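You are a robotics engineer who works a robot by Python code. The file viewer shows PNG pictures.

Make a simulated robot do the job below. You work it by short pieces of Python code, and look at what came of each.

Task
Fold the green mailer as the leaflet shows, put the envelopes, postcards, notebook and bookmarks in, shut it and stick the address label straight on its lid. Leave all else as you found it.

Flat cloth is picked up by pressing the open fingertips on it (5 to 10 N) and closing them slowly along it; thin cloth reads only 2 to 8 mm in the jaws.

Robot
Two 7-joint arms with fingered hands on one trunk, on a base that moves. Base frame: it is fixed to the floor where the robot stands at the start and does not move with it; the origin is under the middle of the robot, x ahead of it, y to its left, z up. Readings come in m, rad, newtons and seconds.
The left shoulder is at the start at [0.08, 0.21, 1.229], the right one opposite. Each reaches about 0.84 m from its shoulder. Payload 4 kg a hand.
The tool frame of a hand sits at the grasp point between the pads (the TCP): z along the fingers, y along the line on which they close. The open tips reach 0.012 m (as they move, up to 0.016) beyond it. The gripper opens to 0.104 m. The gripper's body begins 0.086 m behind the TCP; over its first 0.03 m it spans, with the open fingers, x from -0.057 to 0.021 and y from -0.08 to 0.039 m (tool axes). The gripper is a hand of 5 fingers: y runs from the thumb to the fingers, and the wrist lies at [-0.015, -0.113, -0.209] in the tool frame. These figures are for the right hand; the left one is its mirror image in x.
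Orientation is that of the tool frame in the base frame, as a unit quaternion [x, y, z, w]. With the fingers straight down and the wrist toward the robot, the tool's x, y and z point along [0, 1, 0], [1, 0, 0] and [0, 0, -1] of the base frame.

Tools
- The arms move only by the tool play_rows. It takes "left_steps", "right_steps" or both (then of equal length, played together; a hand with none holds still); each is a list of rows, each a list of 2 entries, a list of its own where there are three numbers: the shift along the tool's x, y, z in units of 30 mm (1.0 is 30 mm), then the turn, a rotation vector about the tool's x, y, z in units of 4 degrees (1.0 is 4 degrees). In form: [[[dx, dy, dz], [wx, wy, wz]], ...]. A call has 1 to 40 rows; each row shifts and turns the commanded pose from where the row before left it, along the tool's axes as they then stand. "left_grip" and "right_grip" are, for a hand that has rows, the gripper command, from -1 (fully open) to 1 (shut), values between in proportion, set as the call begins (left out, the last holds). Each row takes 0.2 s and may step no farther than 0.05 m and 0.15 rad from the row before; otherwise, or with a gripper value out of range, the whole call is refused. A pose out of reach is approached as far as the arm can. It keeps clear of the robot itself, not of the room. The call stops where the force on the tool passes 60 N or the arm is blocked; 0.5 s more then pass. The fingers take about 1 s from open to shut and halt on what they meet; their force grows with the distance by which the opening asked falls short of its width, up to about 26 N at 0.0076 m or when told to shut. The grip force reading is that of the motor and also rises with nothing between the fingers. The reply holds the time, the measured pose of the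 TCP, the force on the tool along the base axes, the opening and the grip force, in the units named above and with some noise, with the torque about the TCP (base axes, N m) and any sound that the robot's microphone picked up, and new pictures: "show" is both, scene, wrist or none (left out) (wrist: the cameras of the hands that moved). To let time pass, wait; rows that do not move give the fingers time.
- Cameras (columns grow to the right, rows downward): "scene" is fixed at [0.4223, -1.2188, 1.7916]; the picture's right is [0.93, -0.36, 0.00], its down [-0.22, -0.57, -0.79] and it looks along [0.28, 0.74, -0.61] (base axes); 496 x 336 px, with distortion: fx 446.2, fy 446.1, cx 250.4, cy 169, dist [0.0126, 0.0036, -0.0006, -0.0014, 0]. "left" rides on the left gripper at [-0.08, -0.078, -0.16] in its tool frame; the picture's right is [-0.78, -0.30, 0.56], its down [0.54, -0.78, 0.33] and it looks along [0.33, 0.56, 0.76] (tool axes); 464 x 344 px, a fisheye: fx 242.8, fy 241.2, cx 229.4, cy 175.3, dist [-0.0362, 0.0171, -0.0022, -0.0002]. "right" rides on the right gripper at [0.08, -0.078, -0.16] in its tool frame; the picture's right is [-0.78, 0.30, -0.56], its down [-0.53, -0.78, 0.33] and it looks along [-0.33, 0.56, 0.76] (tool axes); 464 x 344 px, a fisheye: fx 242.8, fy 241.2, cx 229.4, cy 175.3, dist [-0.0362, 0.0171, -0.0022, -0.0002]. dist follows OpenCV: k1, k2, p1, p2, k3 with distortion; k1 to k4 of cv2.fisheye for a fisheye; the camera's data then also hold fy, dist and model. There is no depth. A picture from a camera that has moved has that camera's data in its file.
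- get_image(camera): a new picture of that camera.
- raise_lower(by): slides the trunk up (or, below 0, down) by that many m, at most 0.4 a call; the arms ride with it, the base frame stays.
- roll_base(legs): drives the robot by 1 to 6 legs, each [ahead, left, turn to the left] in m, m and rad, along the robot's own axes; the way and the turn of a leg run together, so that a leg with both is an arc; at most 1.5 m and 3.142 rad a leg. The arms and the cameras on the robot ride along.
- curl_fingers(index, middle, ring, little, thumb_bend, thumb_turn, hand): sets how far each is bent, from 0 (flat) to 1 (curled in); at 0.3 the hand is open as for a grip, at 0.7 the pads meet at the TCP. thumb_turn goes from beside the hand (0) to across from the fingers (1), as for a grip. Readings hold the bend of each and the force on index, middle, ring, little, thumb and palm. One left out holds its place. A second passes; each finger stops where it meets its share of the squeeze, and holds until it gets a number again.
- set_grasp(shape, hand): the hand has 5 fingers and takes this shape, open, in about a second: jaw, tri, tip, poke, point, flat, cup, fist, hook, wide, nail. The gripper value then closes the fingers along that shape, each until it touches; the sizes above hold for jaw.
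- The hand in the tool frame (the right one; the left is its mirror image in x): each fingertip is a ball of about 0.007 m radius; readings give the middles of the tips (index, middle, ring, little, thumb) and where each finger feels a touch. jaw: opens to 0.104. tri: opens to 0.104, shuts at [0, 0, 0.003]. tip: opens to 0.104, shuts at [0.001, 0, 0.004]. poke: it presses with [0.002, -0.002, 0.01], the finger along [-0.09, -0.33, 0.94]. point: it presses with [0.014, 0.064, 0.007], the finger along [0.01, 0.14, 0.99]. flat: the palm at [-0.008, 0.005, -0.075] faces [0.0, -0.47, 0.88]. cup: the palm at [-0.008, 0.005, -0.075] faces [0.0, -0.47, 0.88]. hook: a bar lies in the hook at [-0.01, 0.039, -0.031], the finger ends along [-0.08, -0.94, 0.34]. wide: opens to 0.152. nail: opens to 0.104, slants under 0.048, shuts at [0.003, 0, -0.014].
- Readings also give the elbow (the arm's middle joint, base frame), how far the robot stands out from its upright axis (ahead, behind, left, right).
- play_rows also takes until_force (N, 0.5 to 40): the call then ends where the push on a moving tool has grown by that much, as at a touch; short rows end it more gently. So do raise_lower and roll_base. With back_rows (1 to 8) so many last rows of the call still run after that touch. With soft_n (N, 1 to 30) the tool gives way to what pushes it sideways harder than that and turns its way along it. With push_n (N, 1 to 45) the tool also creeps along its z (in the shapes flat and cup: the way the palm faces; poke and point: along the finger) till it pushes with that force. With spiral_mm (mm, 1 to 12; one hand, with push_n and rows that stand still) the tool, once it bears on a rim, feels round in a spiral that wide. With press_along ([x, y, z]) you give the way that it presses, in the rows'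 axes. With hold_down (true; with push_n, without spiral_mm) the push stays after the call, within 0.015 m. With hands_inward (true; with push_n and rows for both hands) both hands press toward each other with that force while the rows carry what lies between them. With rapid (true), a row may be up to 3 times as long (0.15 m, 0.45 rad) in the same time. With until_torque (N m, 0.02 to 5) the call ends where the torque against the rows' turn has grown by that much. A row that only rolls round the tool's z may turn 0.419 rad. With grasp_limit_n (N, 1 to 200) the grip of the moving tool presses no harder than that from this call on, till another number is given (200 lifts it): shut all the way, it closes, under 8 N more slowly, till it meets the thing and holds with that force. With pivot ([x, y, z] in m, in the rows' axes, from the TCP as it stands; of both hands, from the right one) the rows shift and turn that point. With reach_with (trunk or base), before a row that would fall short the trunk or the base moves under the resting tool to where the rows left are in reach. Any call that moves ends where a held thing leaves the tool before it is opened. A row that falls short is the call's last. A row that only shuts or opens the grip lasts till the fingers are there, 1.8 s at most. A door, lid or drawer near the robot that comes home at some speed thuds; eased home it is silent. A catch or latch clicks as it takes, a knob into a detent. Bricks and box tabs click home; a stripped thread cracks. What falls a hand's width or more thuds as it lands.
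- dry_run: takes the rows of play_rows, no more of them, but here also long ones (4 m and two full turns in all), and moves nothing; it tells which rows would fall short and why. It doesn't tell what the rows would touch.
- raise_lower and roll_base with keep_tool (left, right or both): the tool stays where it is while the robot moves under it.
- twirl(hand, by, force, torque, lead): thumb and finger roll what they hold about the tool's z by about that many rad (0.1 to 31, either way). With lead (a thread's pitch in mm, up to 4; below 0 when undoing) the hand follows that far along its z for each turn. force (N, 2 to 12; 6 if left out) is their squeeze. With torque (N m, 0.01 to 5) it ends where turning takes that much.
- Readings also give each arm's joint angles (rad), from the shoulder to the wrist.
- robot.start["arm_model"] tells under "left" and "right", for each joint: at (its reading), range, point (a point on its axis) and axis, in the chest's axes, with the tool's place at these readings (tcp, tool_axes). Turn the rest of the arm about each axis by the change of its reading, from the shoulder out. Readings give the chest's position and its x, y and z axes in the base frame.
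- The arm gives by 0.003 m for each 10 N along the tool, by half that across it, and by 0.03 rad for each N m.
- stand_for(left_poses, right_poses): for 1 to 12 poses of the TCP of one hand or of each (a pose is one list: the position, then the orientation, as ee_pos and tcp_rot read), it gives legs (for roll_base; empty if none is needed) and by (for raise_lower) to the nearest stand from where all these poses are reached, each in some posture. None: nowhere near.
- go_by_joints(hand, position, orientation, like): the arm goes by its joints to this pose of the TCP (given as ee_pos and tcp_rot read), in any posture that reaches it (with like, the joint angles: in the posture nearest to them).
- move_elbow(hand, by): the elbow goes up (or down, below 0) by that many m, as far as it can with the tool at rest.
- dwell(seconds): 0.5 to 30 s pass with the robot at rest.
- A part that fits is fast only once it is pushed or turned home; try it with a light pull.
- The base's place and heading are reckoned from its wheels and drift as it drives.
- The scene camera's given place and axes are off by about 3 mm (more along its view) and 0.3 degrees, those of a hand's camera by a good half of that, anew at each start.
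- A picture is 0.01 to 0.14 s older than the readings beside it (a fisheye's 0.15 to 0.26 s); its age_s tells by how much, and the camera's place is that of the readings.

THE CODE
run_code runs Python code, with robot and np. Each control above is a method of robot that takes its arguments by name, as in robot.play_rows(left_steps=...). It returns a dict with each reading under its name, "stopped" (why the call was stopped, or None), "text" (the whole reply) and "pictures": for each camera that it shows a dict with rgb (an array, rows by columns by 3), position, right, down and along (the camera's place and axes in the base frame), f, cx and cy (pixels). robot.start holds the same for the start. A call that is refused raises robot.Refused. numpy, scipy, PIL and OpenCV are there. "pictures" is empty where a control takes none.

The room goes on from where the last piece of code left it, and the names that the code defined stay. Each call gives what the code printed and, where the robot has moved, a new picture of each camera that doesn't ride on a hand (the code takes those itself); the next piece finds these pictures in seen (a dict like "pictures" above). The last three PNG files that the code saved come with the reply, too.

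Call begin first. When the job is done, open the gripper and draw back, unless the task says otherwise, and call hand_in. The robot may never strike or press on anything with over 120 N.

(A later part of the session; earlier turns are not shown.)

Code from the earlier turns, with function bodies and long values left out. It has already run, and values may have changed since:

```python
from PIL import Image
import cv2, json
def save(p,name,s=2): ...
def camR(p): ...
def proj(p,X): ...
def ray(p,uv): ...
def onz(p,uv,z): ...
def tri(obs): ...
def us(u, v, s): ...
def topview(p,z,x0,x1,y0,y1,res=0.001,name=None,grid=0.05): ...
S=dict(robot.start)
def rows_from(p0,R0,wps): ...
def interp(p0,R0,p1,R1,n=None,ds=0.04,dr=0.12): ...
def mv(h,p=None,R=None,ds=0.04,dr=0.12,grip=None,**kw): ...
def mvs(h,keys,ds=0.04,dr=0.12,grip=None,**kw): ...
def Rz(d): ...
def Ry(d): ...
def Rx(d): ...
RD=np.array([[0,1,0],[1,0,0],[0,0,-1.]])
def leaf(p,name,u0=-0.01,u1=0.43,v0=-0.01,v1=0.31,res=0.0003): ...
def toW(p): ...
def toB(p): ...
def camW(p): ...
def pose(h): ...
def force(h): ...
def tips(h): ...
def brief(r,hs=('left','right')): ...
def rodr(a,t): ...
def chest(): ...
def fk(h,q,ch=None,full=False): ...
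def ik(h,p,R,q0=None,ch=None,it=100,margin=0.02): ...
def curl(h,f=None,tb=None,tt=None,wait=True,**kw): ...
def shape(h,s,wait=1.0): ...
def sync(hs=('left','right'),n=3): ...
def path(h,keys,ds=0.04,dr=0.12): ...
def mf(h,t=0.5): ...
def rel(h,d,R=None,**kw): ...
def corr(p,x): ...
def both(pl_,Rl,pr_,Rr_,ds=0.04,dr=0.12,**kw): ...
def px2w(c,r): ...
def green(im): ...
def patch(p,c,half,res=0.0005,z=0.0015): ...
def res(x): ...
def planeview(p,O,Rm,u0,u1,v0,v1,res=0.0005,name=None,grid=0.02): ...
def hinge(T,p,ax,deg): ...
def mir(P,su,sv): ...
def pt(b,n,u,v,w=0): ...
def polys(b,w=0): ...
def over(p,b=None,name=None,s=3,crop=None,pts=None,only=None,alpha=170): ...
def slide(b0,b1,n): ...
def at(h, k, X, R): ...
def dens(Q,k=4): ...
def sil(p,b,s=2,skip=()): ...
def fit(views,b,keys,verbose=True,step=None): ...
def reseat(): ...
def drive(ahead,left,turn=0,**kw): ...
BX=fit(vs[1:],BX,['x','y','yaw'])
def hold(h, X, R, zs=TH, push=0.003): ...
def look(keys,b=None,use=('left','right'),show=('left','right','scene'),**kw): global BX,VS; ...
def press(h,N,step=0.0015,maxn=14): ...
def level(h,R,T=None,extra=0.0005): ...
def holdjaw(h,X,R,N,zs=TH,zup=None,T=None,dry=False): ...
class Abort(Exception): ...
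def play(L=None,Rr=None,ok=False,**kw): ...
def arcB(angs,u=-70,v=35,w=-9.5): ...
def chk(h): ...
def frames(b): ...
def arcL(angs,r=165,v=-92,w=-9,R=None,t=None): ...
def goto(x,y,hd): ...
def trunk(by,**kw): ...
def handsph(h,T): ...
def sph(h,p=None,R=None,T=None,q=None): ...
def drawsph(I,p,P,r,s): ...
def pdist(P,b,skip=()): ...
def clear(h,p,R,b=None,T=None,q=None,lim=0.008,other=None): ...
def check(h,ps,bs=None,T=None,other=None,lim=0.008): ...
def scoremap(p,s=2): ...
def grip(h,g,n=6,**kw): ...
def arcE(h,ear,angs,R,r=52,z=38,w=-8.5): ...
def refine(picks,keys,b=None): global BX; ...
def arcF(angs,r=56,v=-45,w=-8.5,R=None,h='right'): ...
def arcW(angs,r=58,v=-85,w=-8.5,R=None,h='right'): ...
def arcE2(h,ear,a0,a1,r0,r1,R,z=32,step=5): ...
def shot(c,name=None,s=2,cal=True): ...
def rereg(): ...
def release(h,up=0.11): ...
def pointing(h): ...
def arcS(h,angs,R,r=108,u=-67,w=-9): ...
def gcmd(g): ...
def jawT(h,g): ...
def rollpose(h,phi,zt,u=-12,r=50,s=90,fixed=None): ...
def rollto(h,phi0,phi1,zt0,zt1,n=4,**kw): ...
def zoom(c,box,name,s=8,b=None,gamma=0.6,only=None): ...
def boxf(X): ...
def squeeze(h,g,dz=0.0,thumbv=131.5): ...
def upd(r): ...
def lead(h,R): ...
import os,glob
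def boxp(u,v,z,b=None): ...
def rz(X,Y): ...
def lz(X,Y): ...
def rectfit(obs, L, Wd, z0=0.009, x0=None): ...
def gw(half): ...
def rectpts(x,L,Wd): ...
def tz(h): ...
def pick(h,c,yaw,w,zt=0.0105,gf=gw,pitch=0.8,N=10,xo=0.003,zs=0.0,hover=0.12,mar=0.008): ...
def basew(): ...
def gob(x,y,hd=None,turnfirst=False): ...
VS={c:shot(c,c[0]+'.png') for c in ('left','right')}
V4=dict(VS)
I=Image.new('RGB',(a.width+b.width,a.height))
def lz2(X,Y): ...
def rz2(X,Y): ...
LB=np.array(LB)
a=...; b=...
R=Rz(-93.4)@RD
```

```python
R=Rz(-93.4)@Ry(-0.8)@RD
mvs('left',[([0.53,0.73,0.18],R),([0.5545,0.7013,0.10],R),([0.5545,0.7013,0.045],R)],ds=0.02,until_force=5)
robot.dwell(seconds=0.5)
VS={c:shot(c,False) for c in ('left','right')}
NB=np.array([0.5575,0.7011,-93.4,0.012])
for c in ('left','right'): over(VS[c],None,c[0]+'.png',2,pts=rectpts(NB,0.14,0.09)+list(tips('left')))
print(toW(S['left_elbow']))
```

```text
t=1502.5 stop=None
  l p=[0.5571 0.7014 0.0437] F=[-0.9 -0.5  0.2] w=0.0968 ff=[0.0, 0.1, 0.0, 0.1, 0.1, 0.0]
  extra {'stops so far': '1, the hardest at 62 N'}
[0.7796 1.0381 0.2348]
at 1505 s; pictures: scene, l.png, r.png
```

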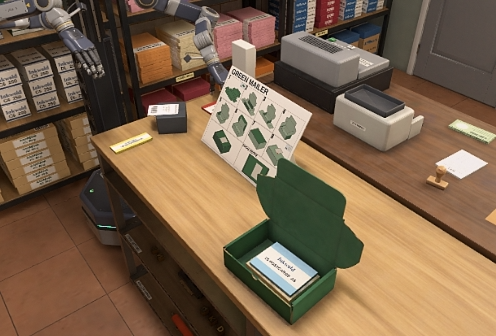

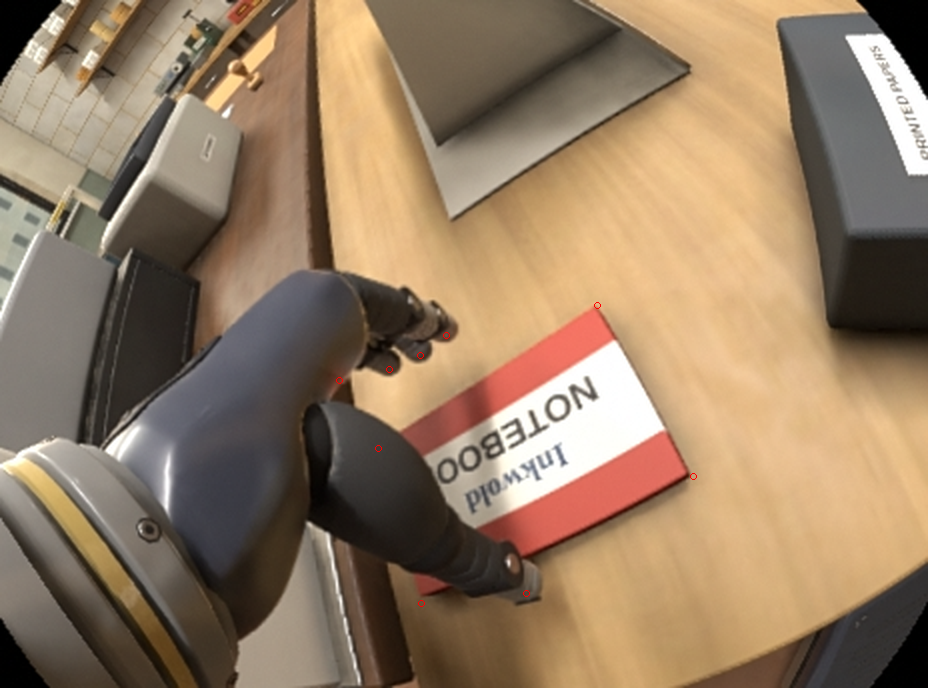

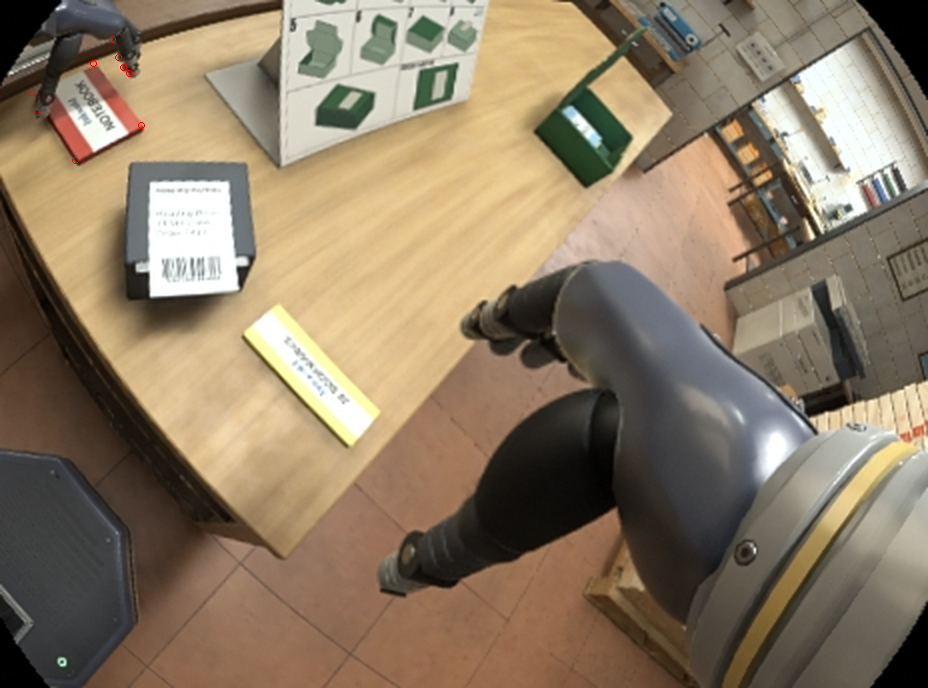

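```python
nb=rectfit([(VS['left'],us(597,306,2),2),(VS['left'],us(689,474,2),3),(VS['left'],us(420,595,2),0)],0.14,0.09,x0=NB)
chk('left')
pick('left',nb[:2],nb[2],0.09,zt=0.0102,gf=gcmd,hover=0.04,N=12)
VS={c:shot(c,c[0]+'.png') for c in ('left','right')}
```

```text
[  0.5581   0.6976 -94.3752   0.0088] [ 0.  -0.4 -0.3  0.2  0.3  0.1]
resync left [ 0.0026 -0.     -0.0012]
[ 0.1604  0.4634 -0.18  ] [ 9.4  8.7 13.1 32.2  8.7] [0.1, 0.0, 0.1, 0.1, 0.0, 0.0]
[-0.0826 -0.3093  0.24  ] [ 8.6  8.3 12.7 29.3  9.5] [0.0, 0.1, 0.0, 0.1, 0.0, 0.1]
[-0.1422 -0.542   0.98  ] [ 8.4  8.4 12.3 27.8  7.1] [4.1, 4.3, 2.0, 0.1, 10.1, 0.0] [[-0.0057, 0.0532, 0.0043], [0.0106, 0.051, 0.0042], [0.0269, 0.0506, 0.0003], [0.0438, 0.0493, -0.0152], [0.0003, -0.049, 0.0037]] 0.088 [[-0.0056, 0.0465, 0.0023], [0.0106, 0.0461, 0.0039], [0.0269, 0.0462, 0.0024], None, [-0.0003, -0.044, 0.0025]]
[-0.1353 -0.2413 -0.72  ] [3.5, 3.9, 2.0, 0.1, 9.5, 0.1] [[-0.0065, 0.0512, 0.0048], [0.0106, 0.051, 0.0042], [0.0273, 0.0517, 0.0009], [0.0438, 0.0493, -0.0152], [-0.0018, -0.05, 0.0039]] [[-0.0058, 0.0461, 0.0004], [0.011, 0.0457, 0.0035], [0.0263, 0.0461, 0.0018], None, [-0.0009, -0.0434, 0.0026]]
at 1521 s; pictures: scene, l.png, r.png
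```

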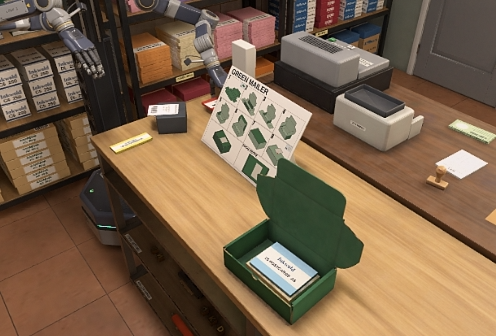

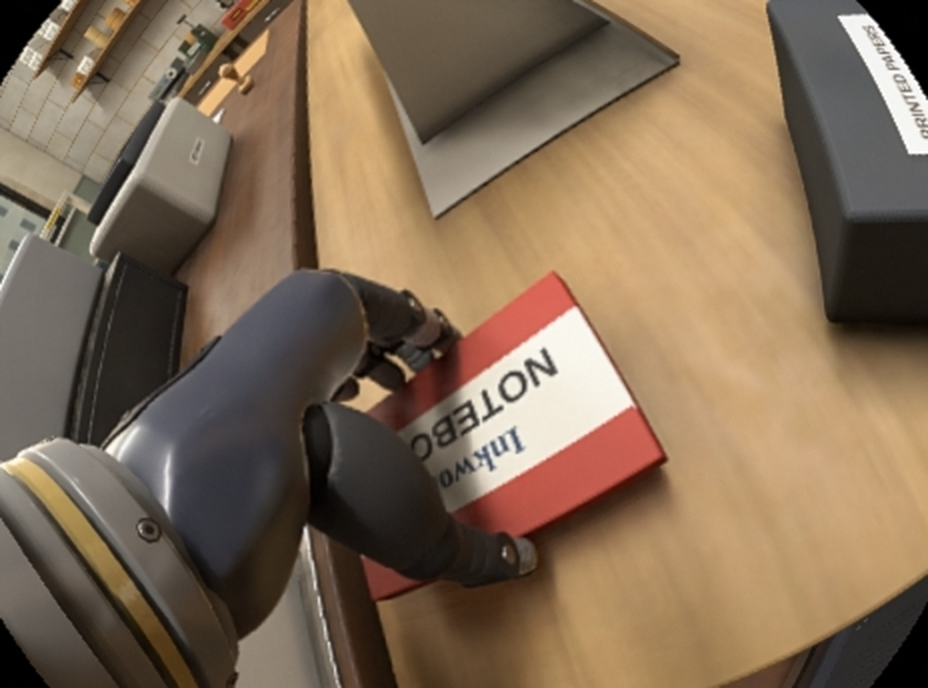

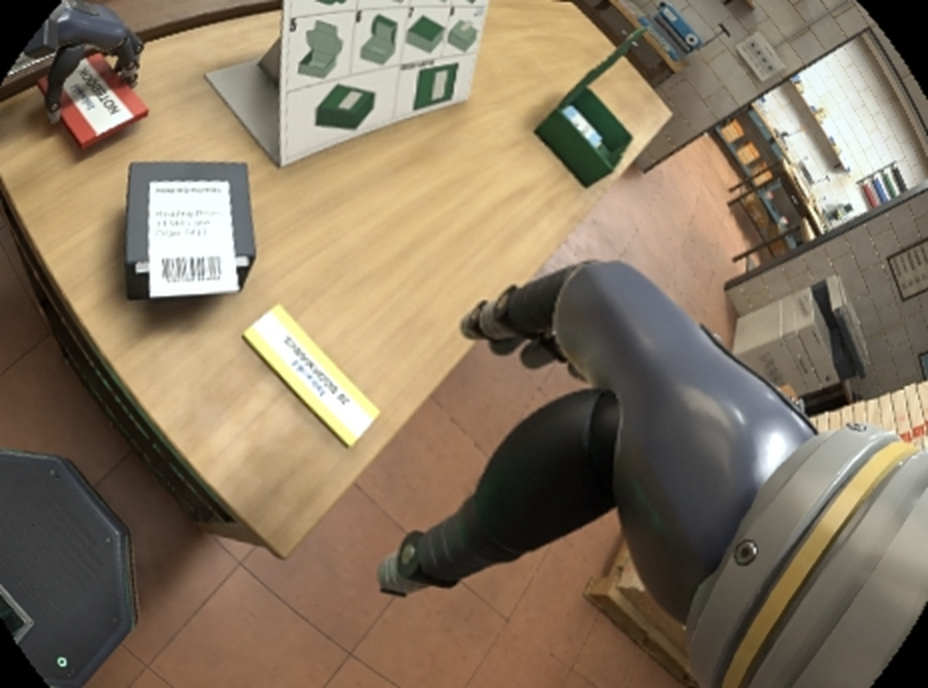

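```python
p0=shot('left',False)
for i in range(4):
    upd(robot.dwell(seconds=5)); print(S['left_width'],S['left_finger forces'],S['left_touch'])
p1=shot('left',False)
def cmp(p0,p1,box,name,s=5):
    a=[Image.fromarray(p['rgb']).crop(box).resize(((box[2]-box[0])*s,(box[3]-box[1])*s),Image.LANCZOS) for p in (p0,p1)]
    I=Image.new('RGB',(a[0].width*2,a[0].height)); I.paste(a[0],(0,0)); I.paste(a[1],(a[0].width,0)); I.save(name)
def shift(p0,p1,box):
    g=[cv2.cvtColor(p['rgb'],cv2.COLOR_RGB2GRAY)[box[1]:box[3],box[0]:box[2]].astype(np.float32) for p in (p0,p1)]
    M=np.eye(2,3,dtype=np.float32); cc,M=cv2.findTransformECC(g[0],g[1],M,cv2.MOTION_TRANSLATION); return M[:,2]
print(shift(p0,p1,(230,165,300,215)),shift(p0,p1,(235,205,275,250)))
cmp(p0,p1,(170,120,345,310),'a.png',4)
```

```text
0.0873 [2.9, 4.3, 1.6, 0.0, 9.0, 0.0] [[-0.0059, 0.0462, 0.0013], [0.0114, 0.0458, 0.004], [0.027, 0.0471, 0.0027], None, [-0.0003, -0.0428, 0.0027]]
0.0872 [2.9, 5.0, 1.4, 0.0, 9.3, 0.1] [[-0.0053, 0.0469, 0.0008], [0.0108, 0.0461, 0.0042], [0.0267, 0.0466, 0.0025], None, [0.0003, -0.0434, 0.0017]]
0.0875 [2.8, 4.9, 1.9, 0.0, 9.6, 0.0] [[-0.006, 0.0467, 0.0007], [0.0106, 0.0458, 0.0043], [0.0277, 0.0469, 0.0042], None, [0.0006, -0.0435, 0.0022]]
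0.0875 [3.2, 4.3, 1.7, 0.0, 9.5, 0.1] [[-0.0057, 0.0472, 0.0015], [0.0112, 0.0459, 0.005], [0.0278, 0.0468, 0.0031], None, [0.0004, -0.0441, 0.0011]]
[-0.4924 -0.1035] [-0.411  -0.1164]
at 1541 s; pictures: scene, a.png
```

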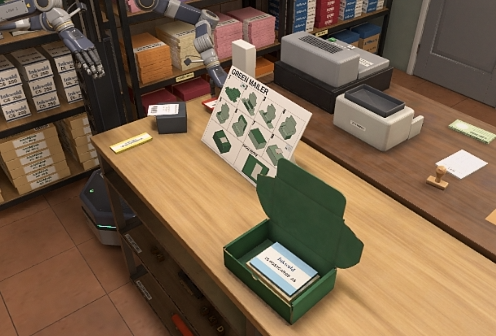

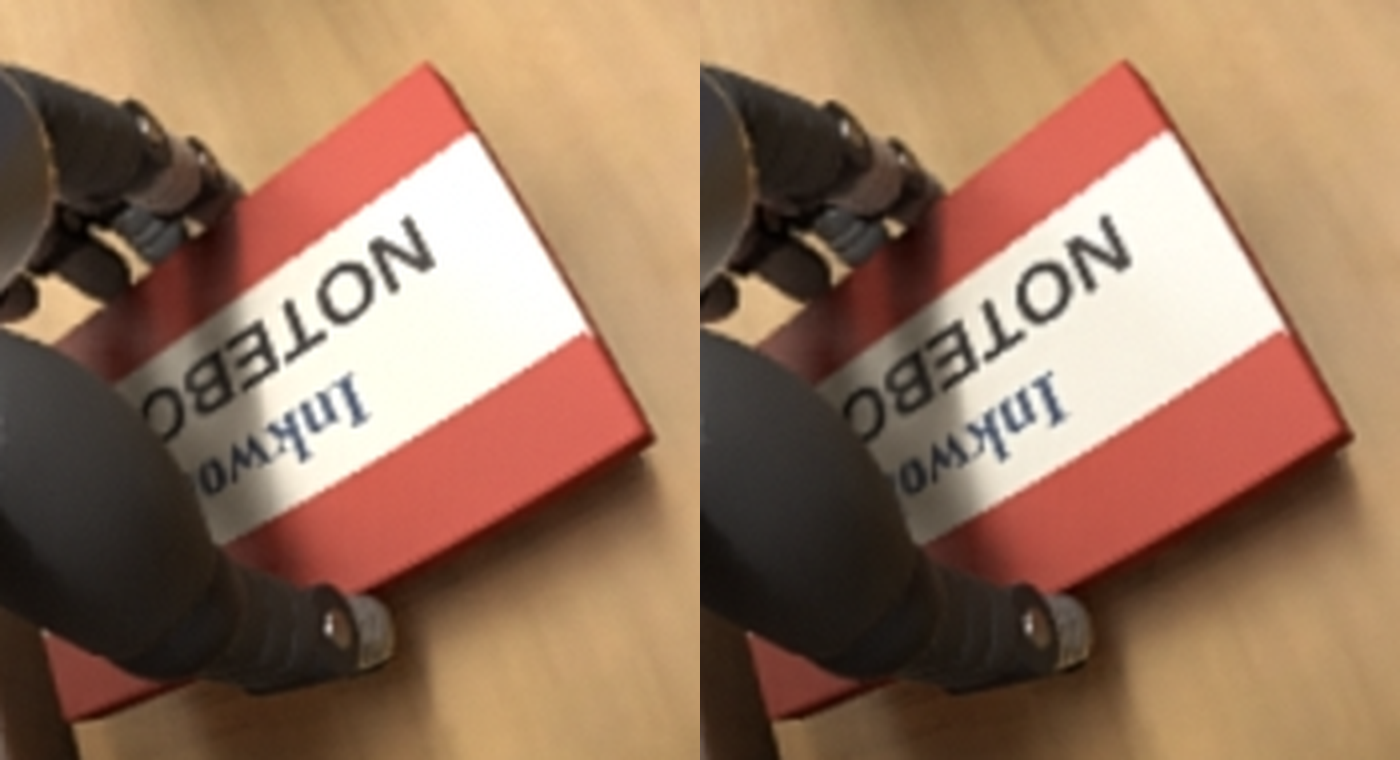

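```python
R=Rz(-94.4)@Ry(-0.8)@RD
mvs('left',[([0.555,0.72,0.08],R),([0.52,0.73,0.14],R)],ds=0.015,quiet=True)
gob(-0.05,1.265)
print(S['left_finger forces'],S['left_width'])
mv('left',[0.14,0.72,0.06],R,ds=0.015,quiet=True)
robot.dwell(seconds=0.5)
VS={c:shot(c,c[0]+'.png') for c in ('left',)}
print(toW(S['left_elbow']),toW(S['right_elbow']),pose('right')[0])
```

```text
t=1546.2 stop=None
  l p=[0.1473 0.7526 0.142 ] F=[-1.   0.6 -1.5] w=0.0876 ff=[3.7, 5.0, 1.2, 0.0, 9.7, 0.0]
  r p=[-0.2817  0.8513  0.2805] F=[-0.5  0.1  0.2] w=0.0979 ff=[0.0, 0.1, 0.0, 0.1, 0.1, 0.1]
  extra {'left_touch': [[-0.0064, 0.0473, 0.001], [0.011, 0.047, 0.0034], [0.0263, 0.0463, 0.004], None, [0.0003, -0.0429, 0.0023]], 'stops so far': '1, the hardest at 62 N'}
(array([-0.0393,  1.2652]), np.float64(-95.01603481487047)) [-0.0383  1.2615  0.371 ] [0.565, 0.27, 0.546, 0.56]
[3.0, 4.9, 1.7, 0.0, 9.8, 0.1] 0.0879
[0.3961 1.0289 0.2348] [-0.5436  1.1468  0.4208] [-0.2818  0.851   0.2804]
at 1550 s; pictures: scene, l.png
```

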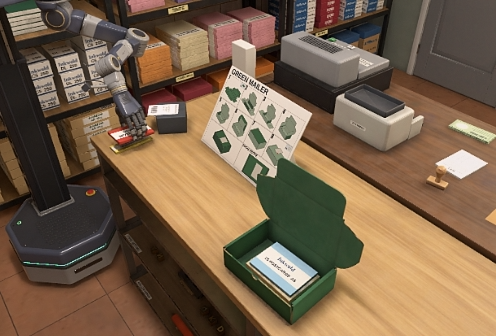

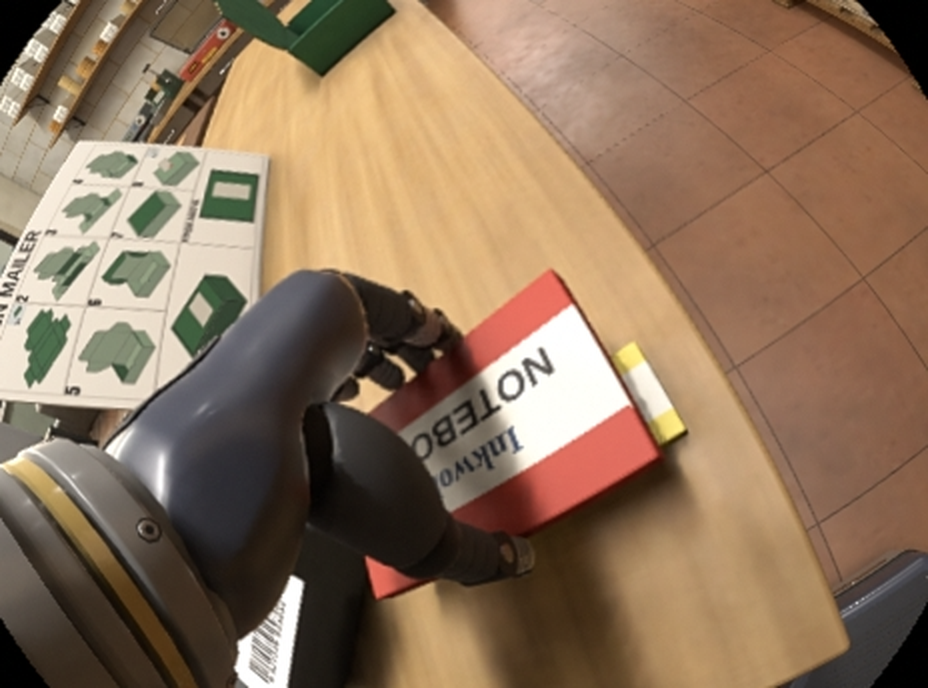

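```python
def gobk(x,y,hd=None,keep='left'):
    b,h0=basew(); legs=[]
    d=Rz(h0).T@np.array([x-b[0],y-b[1],0])
    if np.linalg.norm(d)>0.004: legs.append([float(d[0]),float(d[1]),0.0])
    if hd is not None and abs(hd-h0)>0.4: legs.append([0.,0.,float(np.radians(hd-h0))])
    r=upd(robot.roll_base(legs=legs,keep_tool=keep)); sync(n=2); brief(r); print(basew(),S['stands out'],toW(S['left_elbow']),toW(S['right_elbow']))
    if r['stopped']: raise Abort(r['stopped'])
mvs('left',[([0.13,0.72,0.12],R),([0.12,0.70,0.12],Rz(-85)@Ry(-0.8)@RD)],ds=0.015,dr=0.05,quiet=True)
gobk(-0.34,1.24)
gobk(-0.42,0.95,-60)
VS={c:shot(c,c[0]+'.png') for c in ('left',)}
```

```text
t=1558.9 stop=None
  l p=[0.1117 0.7007 0.1171] F=[-0.  -0.5  0.2] w=0.0910 ff=[3.6, 5.0, 1.5, 0.1, 9.8, 0.0]
  r p=[-0.5863  0.8298  0.2794] F=[-1.1 -0.2 -0.1] w=0.0979 ff=[0.0, 0.1, 0.1, 0.1, 0.1, 0.0]
  extra {'left_touch': [[-0.0062, 0.0474, 0.0022], [0.0117, 0.0463, 0.0037], [0.0261, 0.046, 0.0043], None, [-0.0004, -0.0432, 0.0018]], 'stops so far': '1, the hardest at 62 N'}
(array([-0.3432,  1.2378]), np.float64(-95.47440105097512)) [0.566, 0.27, 0.57, 0.56] [0.1387 1.1153 0.2738] [-0.8534  1.1229  0.4258]
t=1563.0 stop=None
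  l p=[0.11   0.7014 0.1173] F=[ 0.2 -0.3 -1. ] w=0.0909 ff=[3.6, 4.6, 1.4, 0.0, 9.4, 0.1]
  r p=[-0.6126  0.7412  0.2804] F=[-0.1 -0.6  1.5] w=0.0979 ff=[0.0, 0.1, 0.0, 0.0, 0.0, 0.0]
  extra {'left_touch': [[-0.0058, 0.047, 0.0021], [0.0101, 0.0463, 0.0037], [0.0271, 0.0457, 0.0049], None, [0.0005, -0.0428, 0.0008]], 'stops so far': '1, the hardest at 62 N', 'cut short': 'leg 1'}
(array([-0.3663,  1.1476]), np.float64(-95.64628838951435)) [0.511, 0.27, 0.585, 0.56] [0.1083 1.1107 0.2579] [-0.8776  1.0398  0.4232]
at 1564 s; pictures: scene, l.png
```

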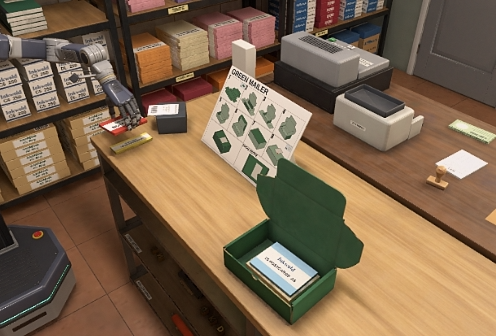

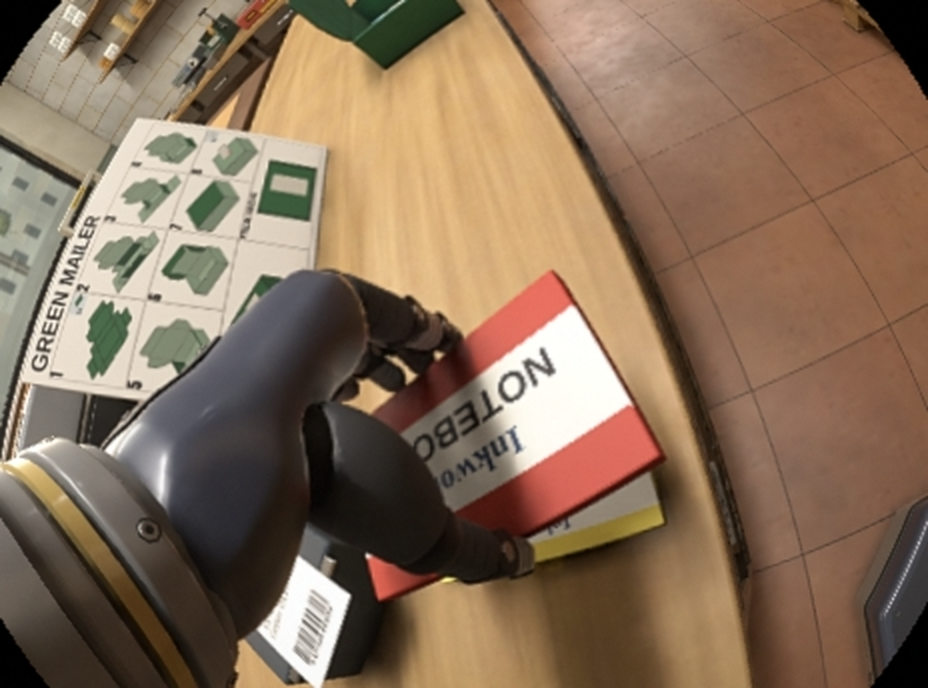

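```python
print(S['left_joint angles'],[j['range'] for j in robot.start['arm_model']['left']['joints']] if 'joints' in robot.start['arm_model']['left'] else robot.start['arm_model']['left'])
b,h=basew(); gobk(b[0],b[1],-60)
print(S['left_joint angles'])
```

```text
[1.817, 1.183, -1.395, 1.693, 1.211, -1.117, -0.028] {'at': [-0.10402, 0.8512, -0.08186, 1.79594, -0.05044, -2.00643, 0.1419], 'range': [[-1.8675, 1.8675], [-1.15192, 2.16421], [-2.56563, 2.56563], [0.03491, 2.56563], [-2.86234, 2.86234], [-2.00713, 2.00713], [-3.00197, 3.00197]], 'point': [[0.0764, 0.211, 0.0701], [0.0766, 0.2109, 0.0001], [0.1441, 0.2039, -0.059], [0.2887, 0.1903, -0.212], [0.3153, 0.1803, -0.1181], [0.4089, 0.1542, 0.0612], [0.4513, 0.1542, 0.0055]], 'axis': [[-0.0028, 0.0008, 1.0], [-0.1039, -0.9946, 0.0005], [-0.7498, 0.0787, 0.6569], [-0.157, -0.9857, -0.0612], [-0.4591, 0.1277, -0.8792], [-0.1127, -0.99, -0.0849], [-0.6052, 0.0006, 0.7961]], 'slides': [False, False, False, False, False, False, False], 'tcp': [0.5233, 0.1391, -0.1475], 'tool_axes': [[0.0001, 1.0, -0.0007], [1.0, -0.0001, 0.0043], [0.0043, -0.0007, -1.0]]}
t=1569.5 stop=None
  l p=[0.107  0.6982 0.1187] F=[-0.3 -0.5 -1. ] w=0.0906 ff=[3.7, 4.6, 1.1, 0.0, 9.3, 0.0]
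  r p=[-0.3315  0.6759  0.2806] F=[0.2 0.8 0.4] w=0.0979 ff=[0.0, 0.0, 0.1, 0.0, 0.1, 0.0]
  extra {'left_touch': [[-0.0069, 0.0469, 0.0021], [0.0113, 0.0464, 0.0043], [0.027, 0.0459, 0.005], None, [-0.0011, -0.043, 0.0023]], 'stops so far': '1, the hardest at 62 N'}
(array([-0.3708,  1.1513]), np.float64(-60.237496650429485)) [0.705, 0.27, 0.49, 0.561] [0.1332 1.1152 0.2852] [-0.7177  0.765   0.4265]
[0.733, 1.285, -1.36, 1.309, 1.175, -1.03, 0.094]
at 1571 s; pictures: scene
```

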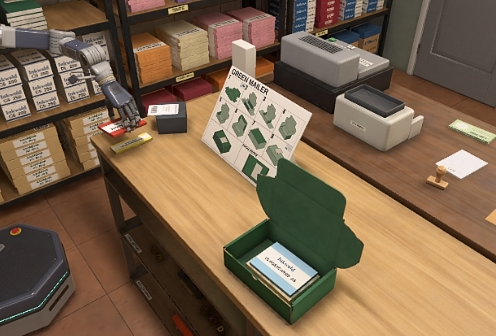

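```python
mv('left',[0.11,0.68,0.12],Rz(-45)@Ry(-0.8)@RD,ds=0.015,dr=0.05,quiet=True)
gobk(-0.42,0.92,-35)
mv('left',[0.11,0.66,0.12],Rz(-15)@Ry(-0.8)@RD,ds=0.015,dr=0.05,quiet=True)
gobk(-0.46,0.60,-5)
mv('left',[0.10,0.70,0.125],Rz(-2)@Ry(-0.8)@RD,ds=0.015,dr=0.05,quiet=True)
mv('right',[0.0,0.36,0.2],Rz(30)@RD,quiet=True)
VS={c:shot(c,c[0]+'.png') for c in ('left','right')}
topview(VS['right'],0.0,-0.1,0.4,-0.3,0.95,res=0.0012,name='top.png')
```

```text
t=1583.4 stop=None
  l p=[0.1112 0.6772 0.1202] F=[ 0.4 -0.2 -0.7] w=0.0900 ff=[3.8, 5.0, 1.1, 0.0, 9.3, 0.1]
  r p=[-0.1821  0.5008  0.2802] F=[0.3 0.4 0.6] w=0.0979 ff=[0.0, 0.0, 0.0, 0.1, 0.0, 0.0]
  extra {'left_touch': [[-0.0059, 0.0468, 0.0026], [0.0106, 0.0461, 0.0059], [0.0262, 0.0467, 0.0064], None, [-0.0003, -0.0429, 0.0027]], 'stops so far': '1, the hardest at 62 N'}
(array([-0.4154,  0.9214]), np.float64(-35.77219879834333)) [0.645, 0.27, 0.468, 0.561] [0.0569 1.071  0.28  ] [-0.5736  0.4258  0.4201]
t=1598.4 stop=None
  l p=[0.1092 0.6536 0.1193] F=[-0.1  0.3 -0.5] w=0.0900 ff=[3.4, 5.1, 0.5, 0.0, 9.2, 0.1]
  r p=[-0.0483  0.3527  0.2792] F=[ 0.3 -1.2  0.8] w=0.0979 ff=[0.0, 0.1, 0.0, 0.1, 0.1, 0.0]
  extra {'left_touch': [[-0.0062, 0.0466, 0.0033], [0.0115, 0.0473, 0.0048], [0.0264, 0.0463, 0.0072], None, [0.0001, -0.0421, 0.0016]], 'stops so far': '1, the hardest at 62 N'}
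(array([-0.4591,  0.594 ]), np.float64(-5.290844097383534)) [0.637, 0.27, 0.473, 0.561] [-0.1321  0.9694  0.2857] [-0.3437  0.0878  0.4237]
at 1603 s; pictures: scene, l.png, r.png, top.png
```

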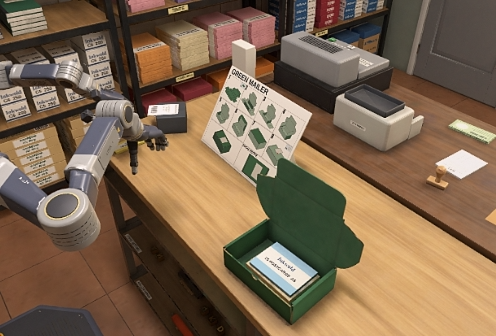

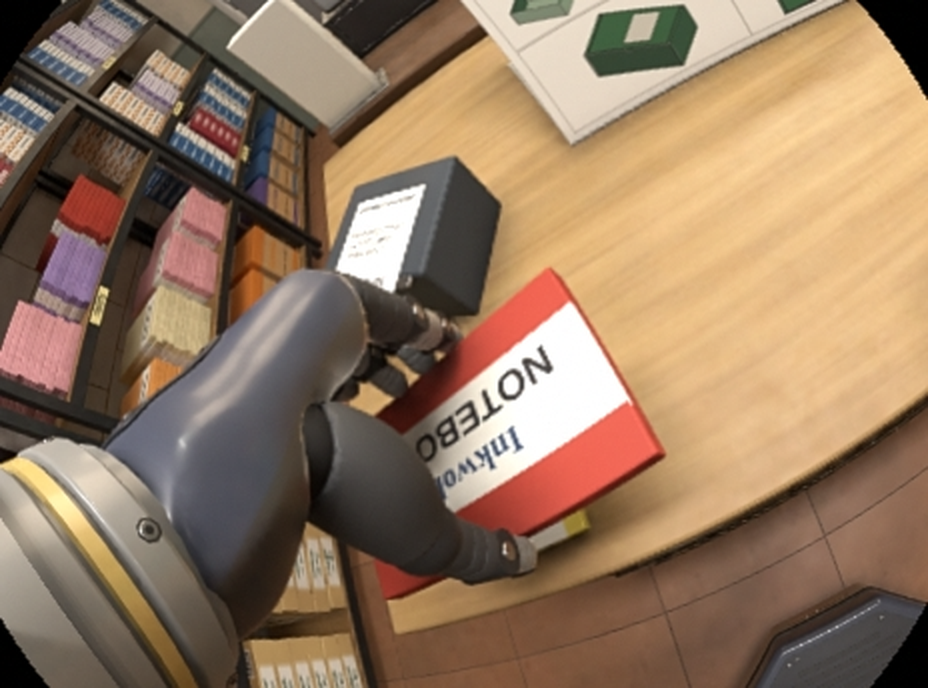

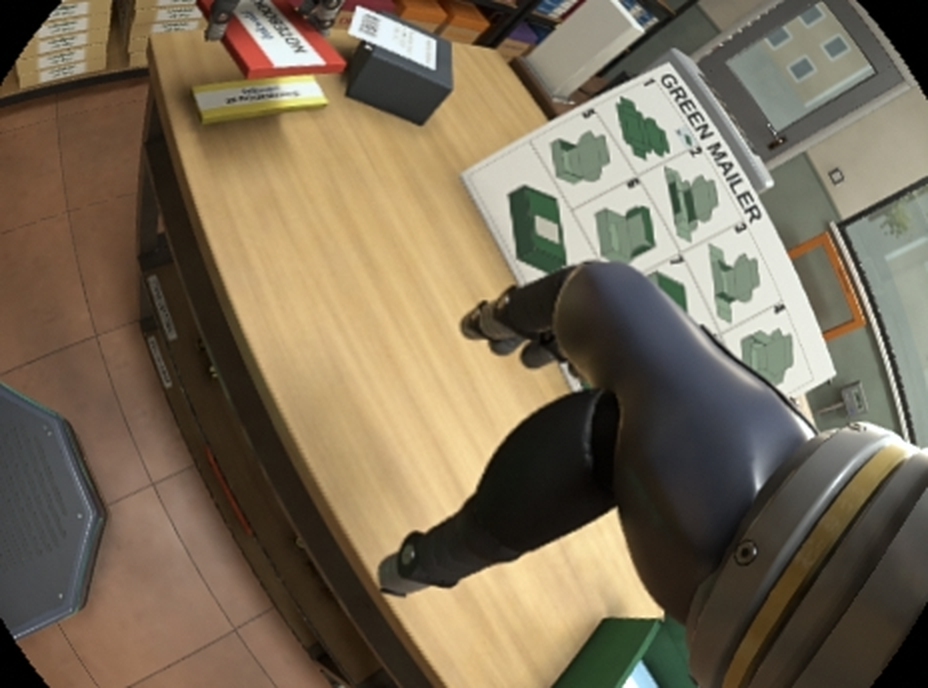

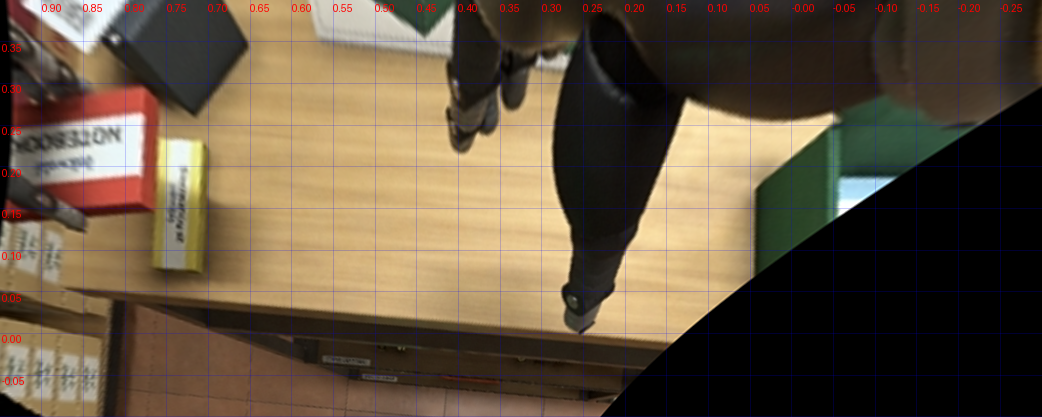

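```python
gob(-0.485,-0.17)
print(S['left_finger forces'],S.get('left_touch'))
mv('right',[-0.01,-0.33,0.2],Rz(35)@RD,quiet=True)
look(['x','y','yaw'],b=dict(BX,x=0.118,y=-0.075,yaw=0),use=('right',),show=('left','right'),step=[0.008,0.008,2])
print(fit([VS['left']],BX,['x','y','yaw'])['x'])
```

```text
t=1607.5 stop=None
  l p=[ 0.0797 -0.0688  0.1281] F=[ 0.1 -0.4 -1. ] w=0.0904 ff=[3.4, 5.3, 0.3, 0.1, 9.2, 0.1]
  r p=[-0.0202 -0.4093  0.1991] F=[-0.2  0.2 -0.5] w=0.0979 ff=[0.1, 0.0, 0.0, 0.1, 0.0, 0.0]
  extra {'left_touch': [[-0.0062, 0.0468, 0.0035], [0.0109, 0.0474, 0.005], [0.0257, 0.0468, 0.0075], None, [0.0015, -0.043, 0.002]], 'stops so far': '1, the hardest at 62 N'}
(array([-0.4805, -0.1747]), np.float64(-5.118956758844288)) [-0.4765 -0.177   0.3749] [0.622, 0.27, 0.49, 0.557]
[3.6, 5.3, 0.4, 0.1, 9.1, 0.0] [[-0.0061, 0.0473, 0.0033], [0.0114, 0.0474, 0.0044], [0.0256, 0.0457, 0.0071], None, [0.0001, -0.0425, 0.0018]]
{'x': 0.0974, 'y': -0.0765, 'yaw': -1.7}
{'x': 0.0976, 'y': -0.0781, 'yaw': -1.2}
0.09761213717477295
at 1611 s; pictures: scene, l.png, r.png
```

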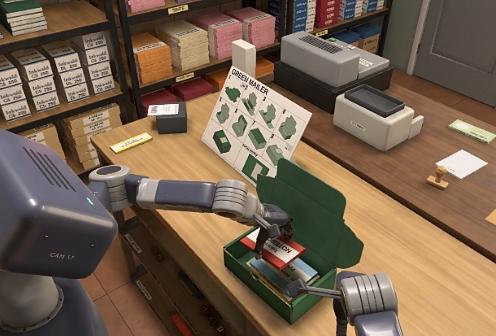

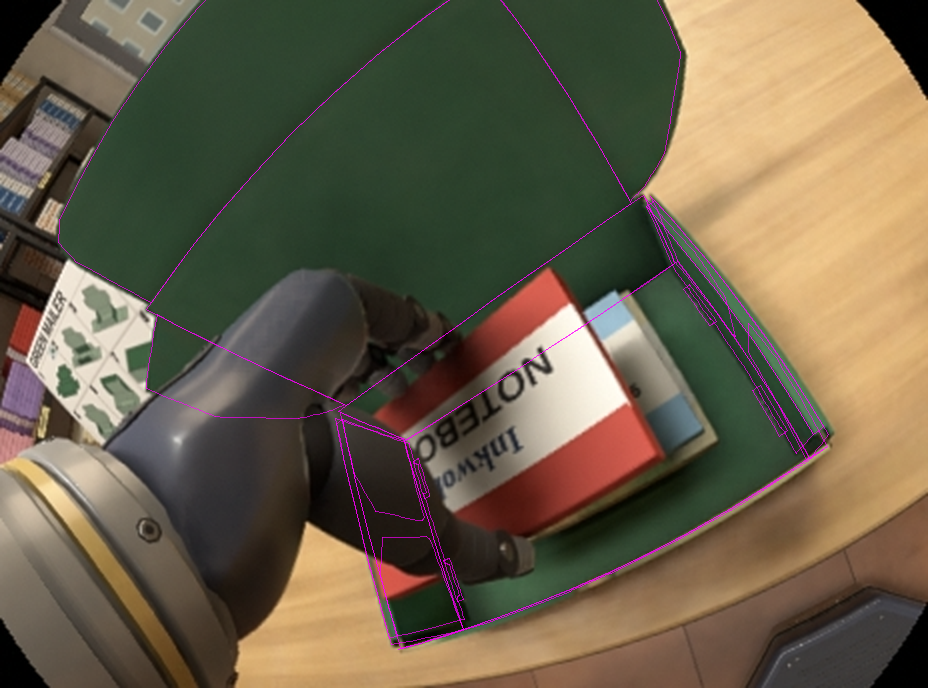

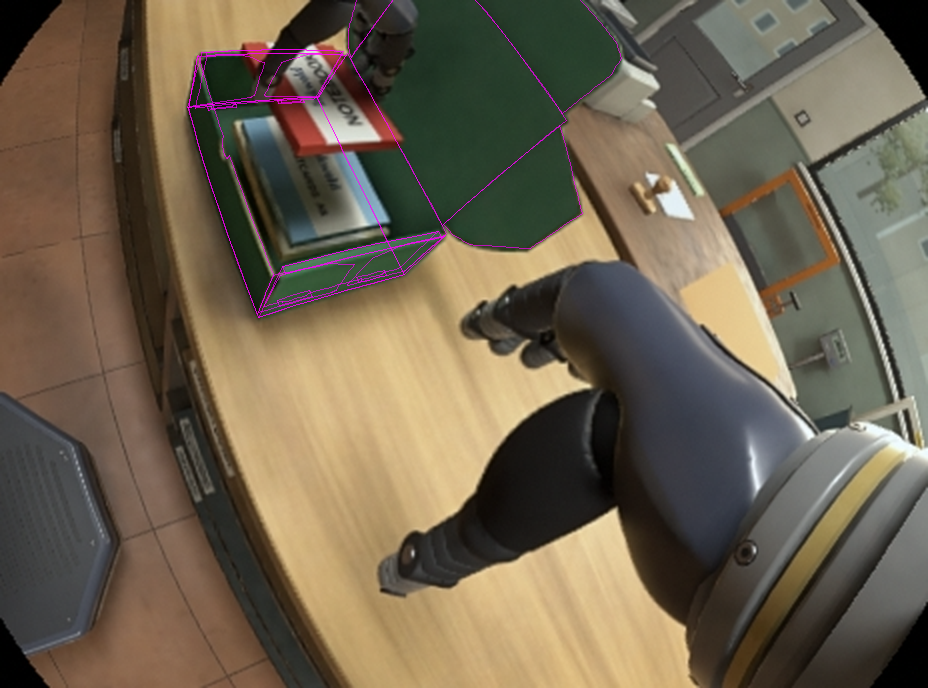

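```python
BX.update(x=0.0975,y=-0.0773,yaw=-1.5)
R=Rz(BX['yaw'])@Ry(-0.8)@RD
mv('left',boxp(8,-3,100),R,ds=0.02,dr=0.03,quiet=True)
r=mv('left',boxp(8,-3,55),R,ds=0.015,quiet=True); print(S['left_width'],S['left_finger forces'])
r=mv('left',boxp(8,-3,35),R,ds=0.003,until_force=3); print(boxf(tips('left')).round(1),mf('left'))
look([],show=('right',))
grip('left',gcmd(0.0565),n=8,ok=True); print(boxf(tips('left')).round(1),mf('left'),S['left_finger forces'])
rel('left',[-0.001,0,0.018],ds=0.003,ok=True,quiet=True); print(mf('left'),S['left_finger forces'])
mv('left',boxp(0,0,130),R,quiet=True); chk('left')
mv('left',boxp(-60,10,170),R,quiet=True,grip=-1,grasp_limit_n=200)
look(['x','y','yaw'],use=('right','left'),show=('left',))
```

```text
0.0902 [3.7, 4.6, 0.2, 0.0, 8.7, 0.0]
t=1614.3 stop=stopped in row 6 (left hand): the force on the tool changed by as much as was asked; the commanded pose now lies on the row's line, as far along as the tool got
  l p=[ 0.1071 -0.0824  0.0444] F=[-1.8  0.5 -0.4] w=0.0913 ff=[2.6, 4.8, 0.5, 0.0, 7.8, 0.0]
  extra {'left_touch': [[-0.0056, 0.0468, 0.0077], [0.011, 0.0473, 0.0071], [0.0268, 0.0464, 0.0074], None, [0.0002, -0.0432, 0.004]], 'stops so far': '1, the hardest at 62 N', 'stopped in row 6 (left hand)': "the force on the tool changed by as much as was asked; the commanded pose now lies on the row's line, as far along as the tool got"}
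[[ 61.  -11.2  39.8]
 [ 61.    6.3  40.4]
 [ 57.   22.1  44.1]
 [ 58.8  39.   60.2]
 [-37.5  -5.6  40. ]] [-0.7513 -0.3796  0.57  ]
[[ 59.4 -10.1  38. ]
 [ 63.7   5.3  37. ]
 [ 58.3  22.8  41.8]
 [ 59.5  38.5  58.7]
 [-44.   -4.5  37.8]] [-1.3512  0.3336 -0.2   ] [0.3, 1.3, 0.0, 0.0, 0.2, 0.0]
[0.2223 0.0793 0.18  ] [0.0, 0.0, 0.0, 0.1, 0.0, 0.0]
{'x': 0.0981, 'y': -0.0773, 'yaw': -1.7}
at 1625 s; pictures: scene, r.png, l.png
```

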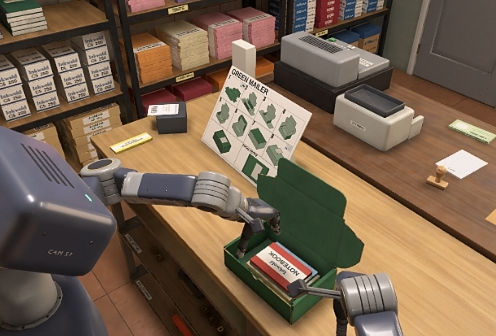

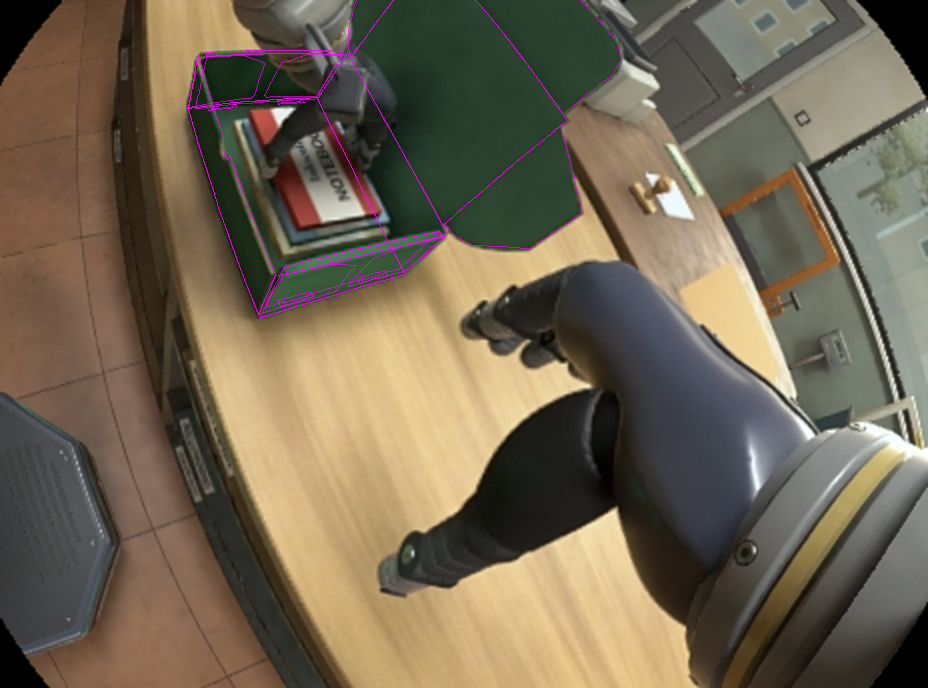

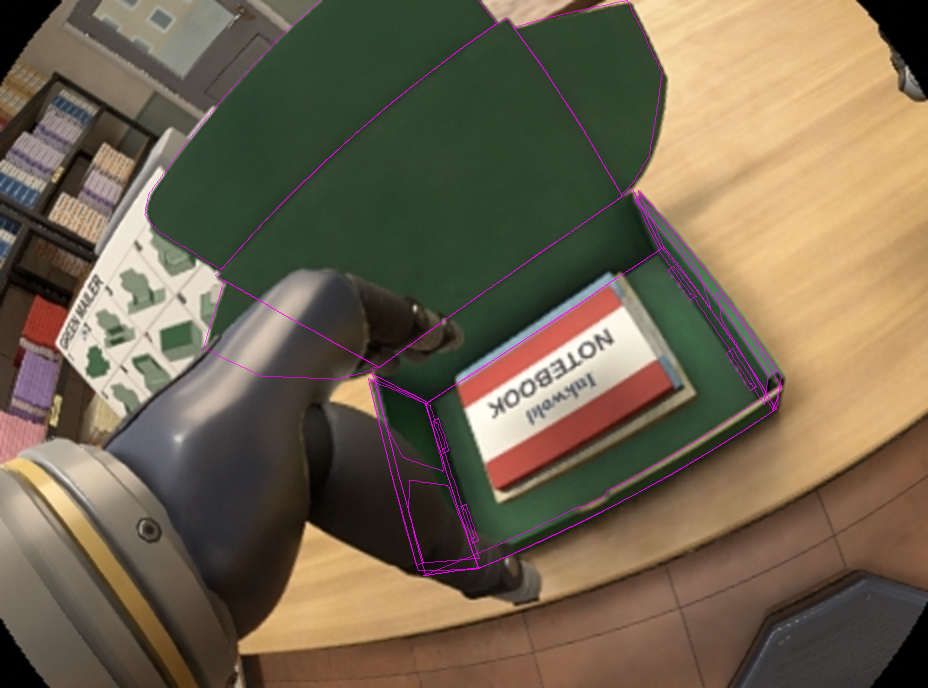

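```python
both([0.0,-0.02,0.2],Rz(-10)@RD,[-0.07,-0.40,0.22],Rz(30)@RD,quiet=True)
gob(-0.42,0.45); gob(-0.37,0.52)
R=Rz(-94)@RD
mv('left',[0.13,0.73,0.15],R,dry=True)
mv('left',[0.13,0.73,0.15],R,grip=gcmd(0.042))
robot.dwell(seconds=0.5)
VS={c:shot(c,c[0]+'.png') for c in ('left',)}
topview(VS['left'],0.009,0.02,0.37,0.58,0.92,res=0.0005,name='top.png')
```

```text
t=1632.2 stop=None
  l p=[0.0496 0.5999 0.1967] F=[ 0.2  0.3 -1. ] w=0.0972 ff=[0.0, 0.0, 0.0, 0.0, 0.1, 0.0]
  r p=[-0.0166  0.2195  0.2207] F=[-0.2 -0.1  0.3] w=0.0979 ff=[0.0, 0.0, 0.0, 0.0, 0.1, 0.0]
  extra {'stops so far': '1, the hardest at 62 N'}
(array([-0.4306,  0.4377]), np.float64(-4.5459989637134655)) [-0.4259  0.4384  0.3687] [0.541, 0.27, 0.543, 0.567]
t=1637.0 stop=None
  l p=[0.1112 0.6816 0.1971] F=[-0.6  0.1 -0.2] w=0.0971 ff=[0.0, 0.1, 0.1, 0.0, 0.0, 0.0]
  r p=[0.0444 0.301  0.2198] F=[-0.1  0.1  0.2] w=0.0979 ff=[0.1, 0.0, 0.0, 0.1, 0.0, 0.0]
  extra {'stops so far': '1, the hardest at 62 N'}
(array([-0.3648,  0.5212]), np.float64(-4.431407404687301)) [-0.3642  0.5203  0.3683] [0.541, 0.27, 0.543, 0.567]
every row is in reach
left fingertips at the last pose, as now bent (base frame): [[0.545, 0.12, 1.008], [0.562, 0.121, 1.007], [0.578, 0.124, 1.011], [0.593, 0.131, 1.03], [0.526, 0.234, 1.009]]
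t=1643.4 stop=None
  l p=[0.1296 0.7312 0.1499] F=[-0.6  0.1  0.2] w=0.0703 ff=[0.1, 0.1, 0.1, 0.0, 0.0, 0.1]
  extra {'stops so far': '1, the hardest at 62 N'}
at 1644 s; pictures: scene, l.png, top.png
```

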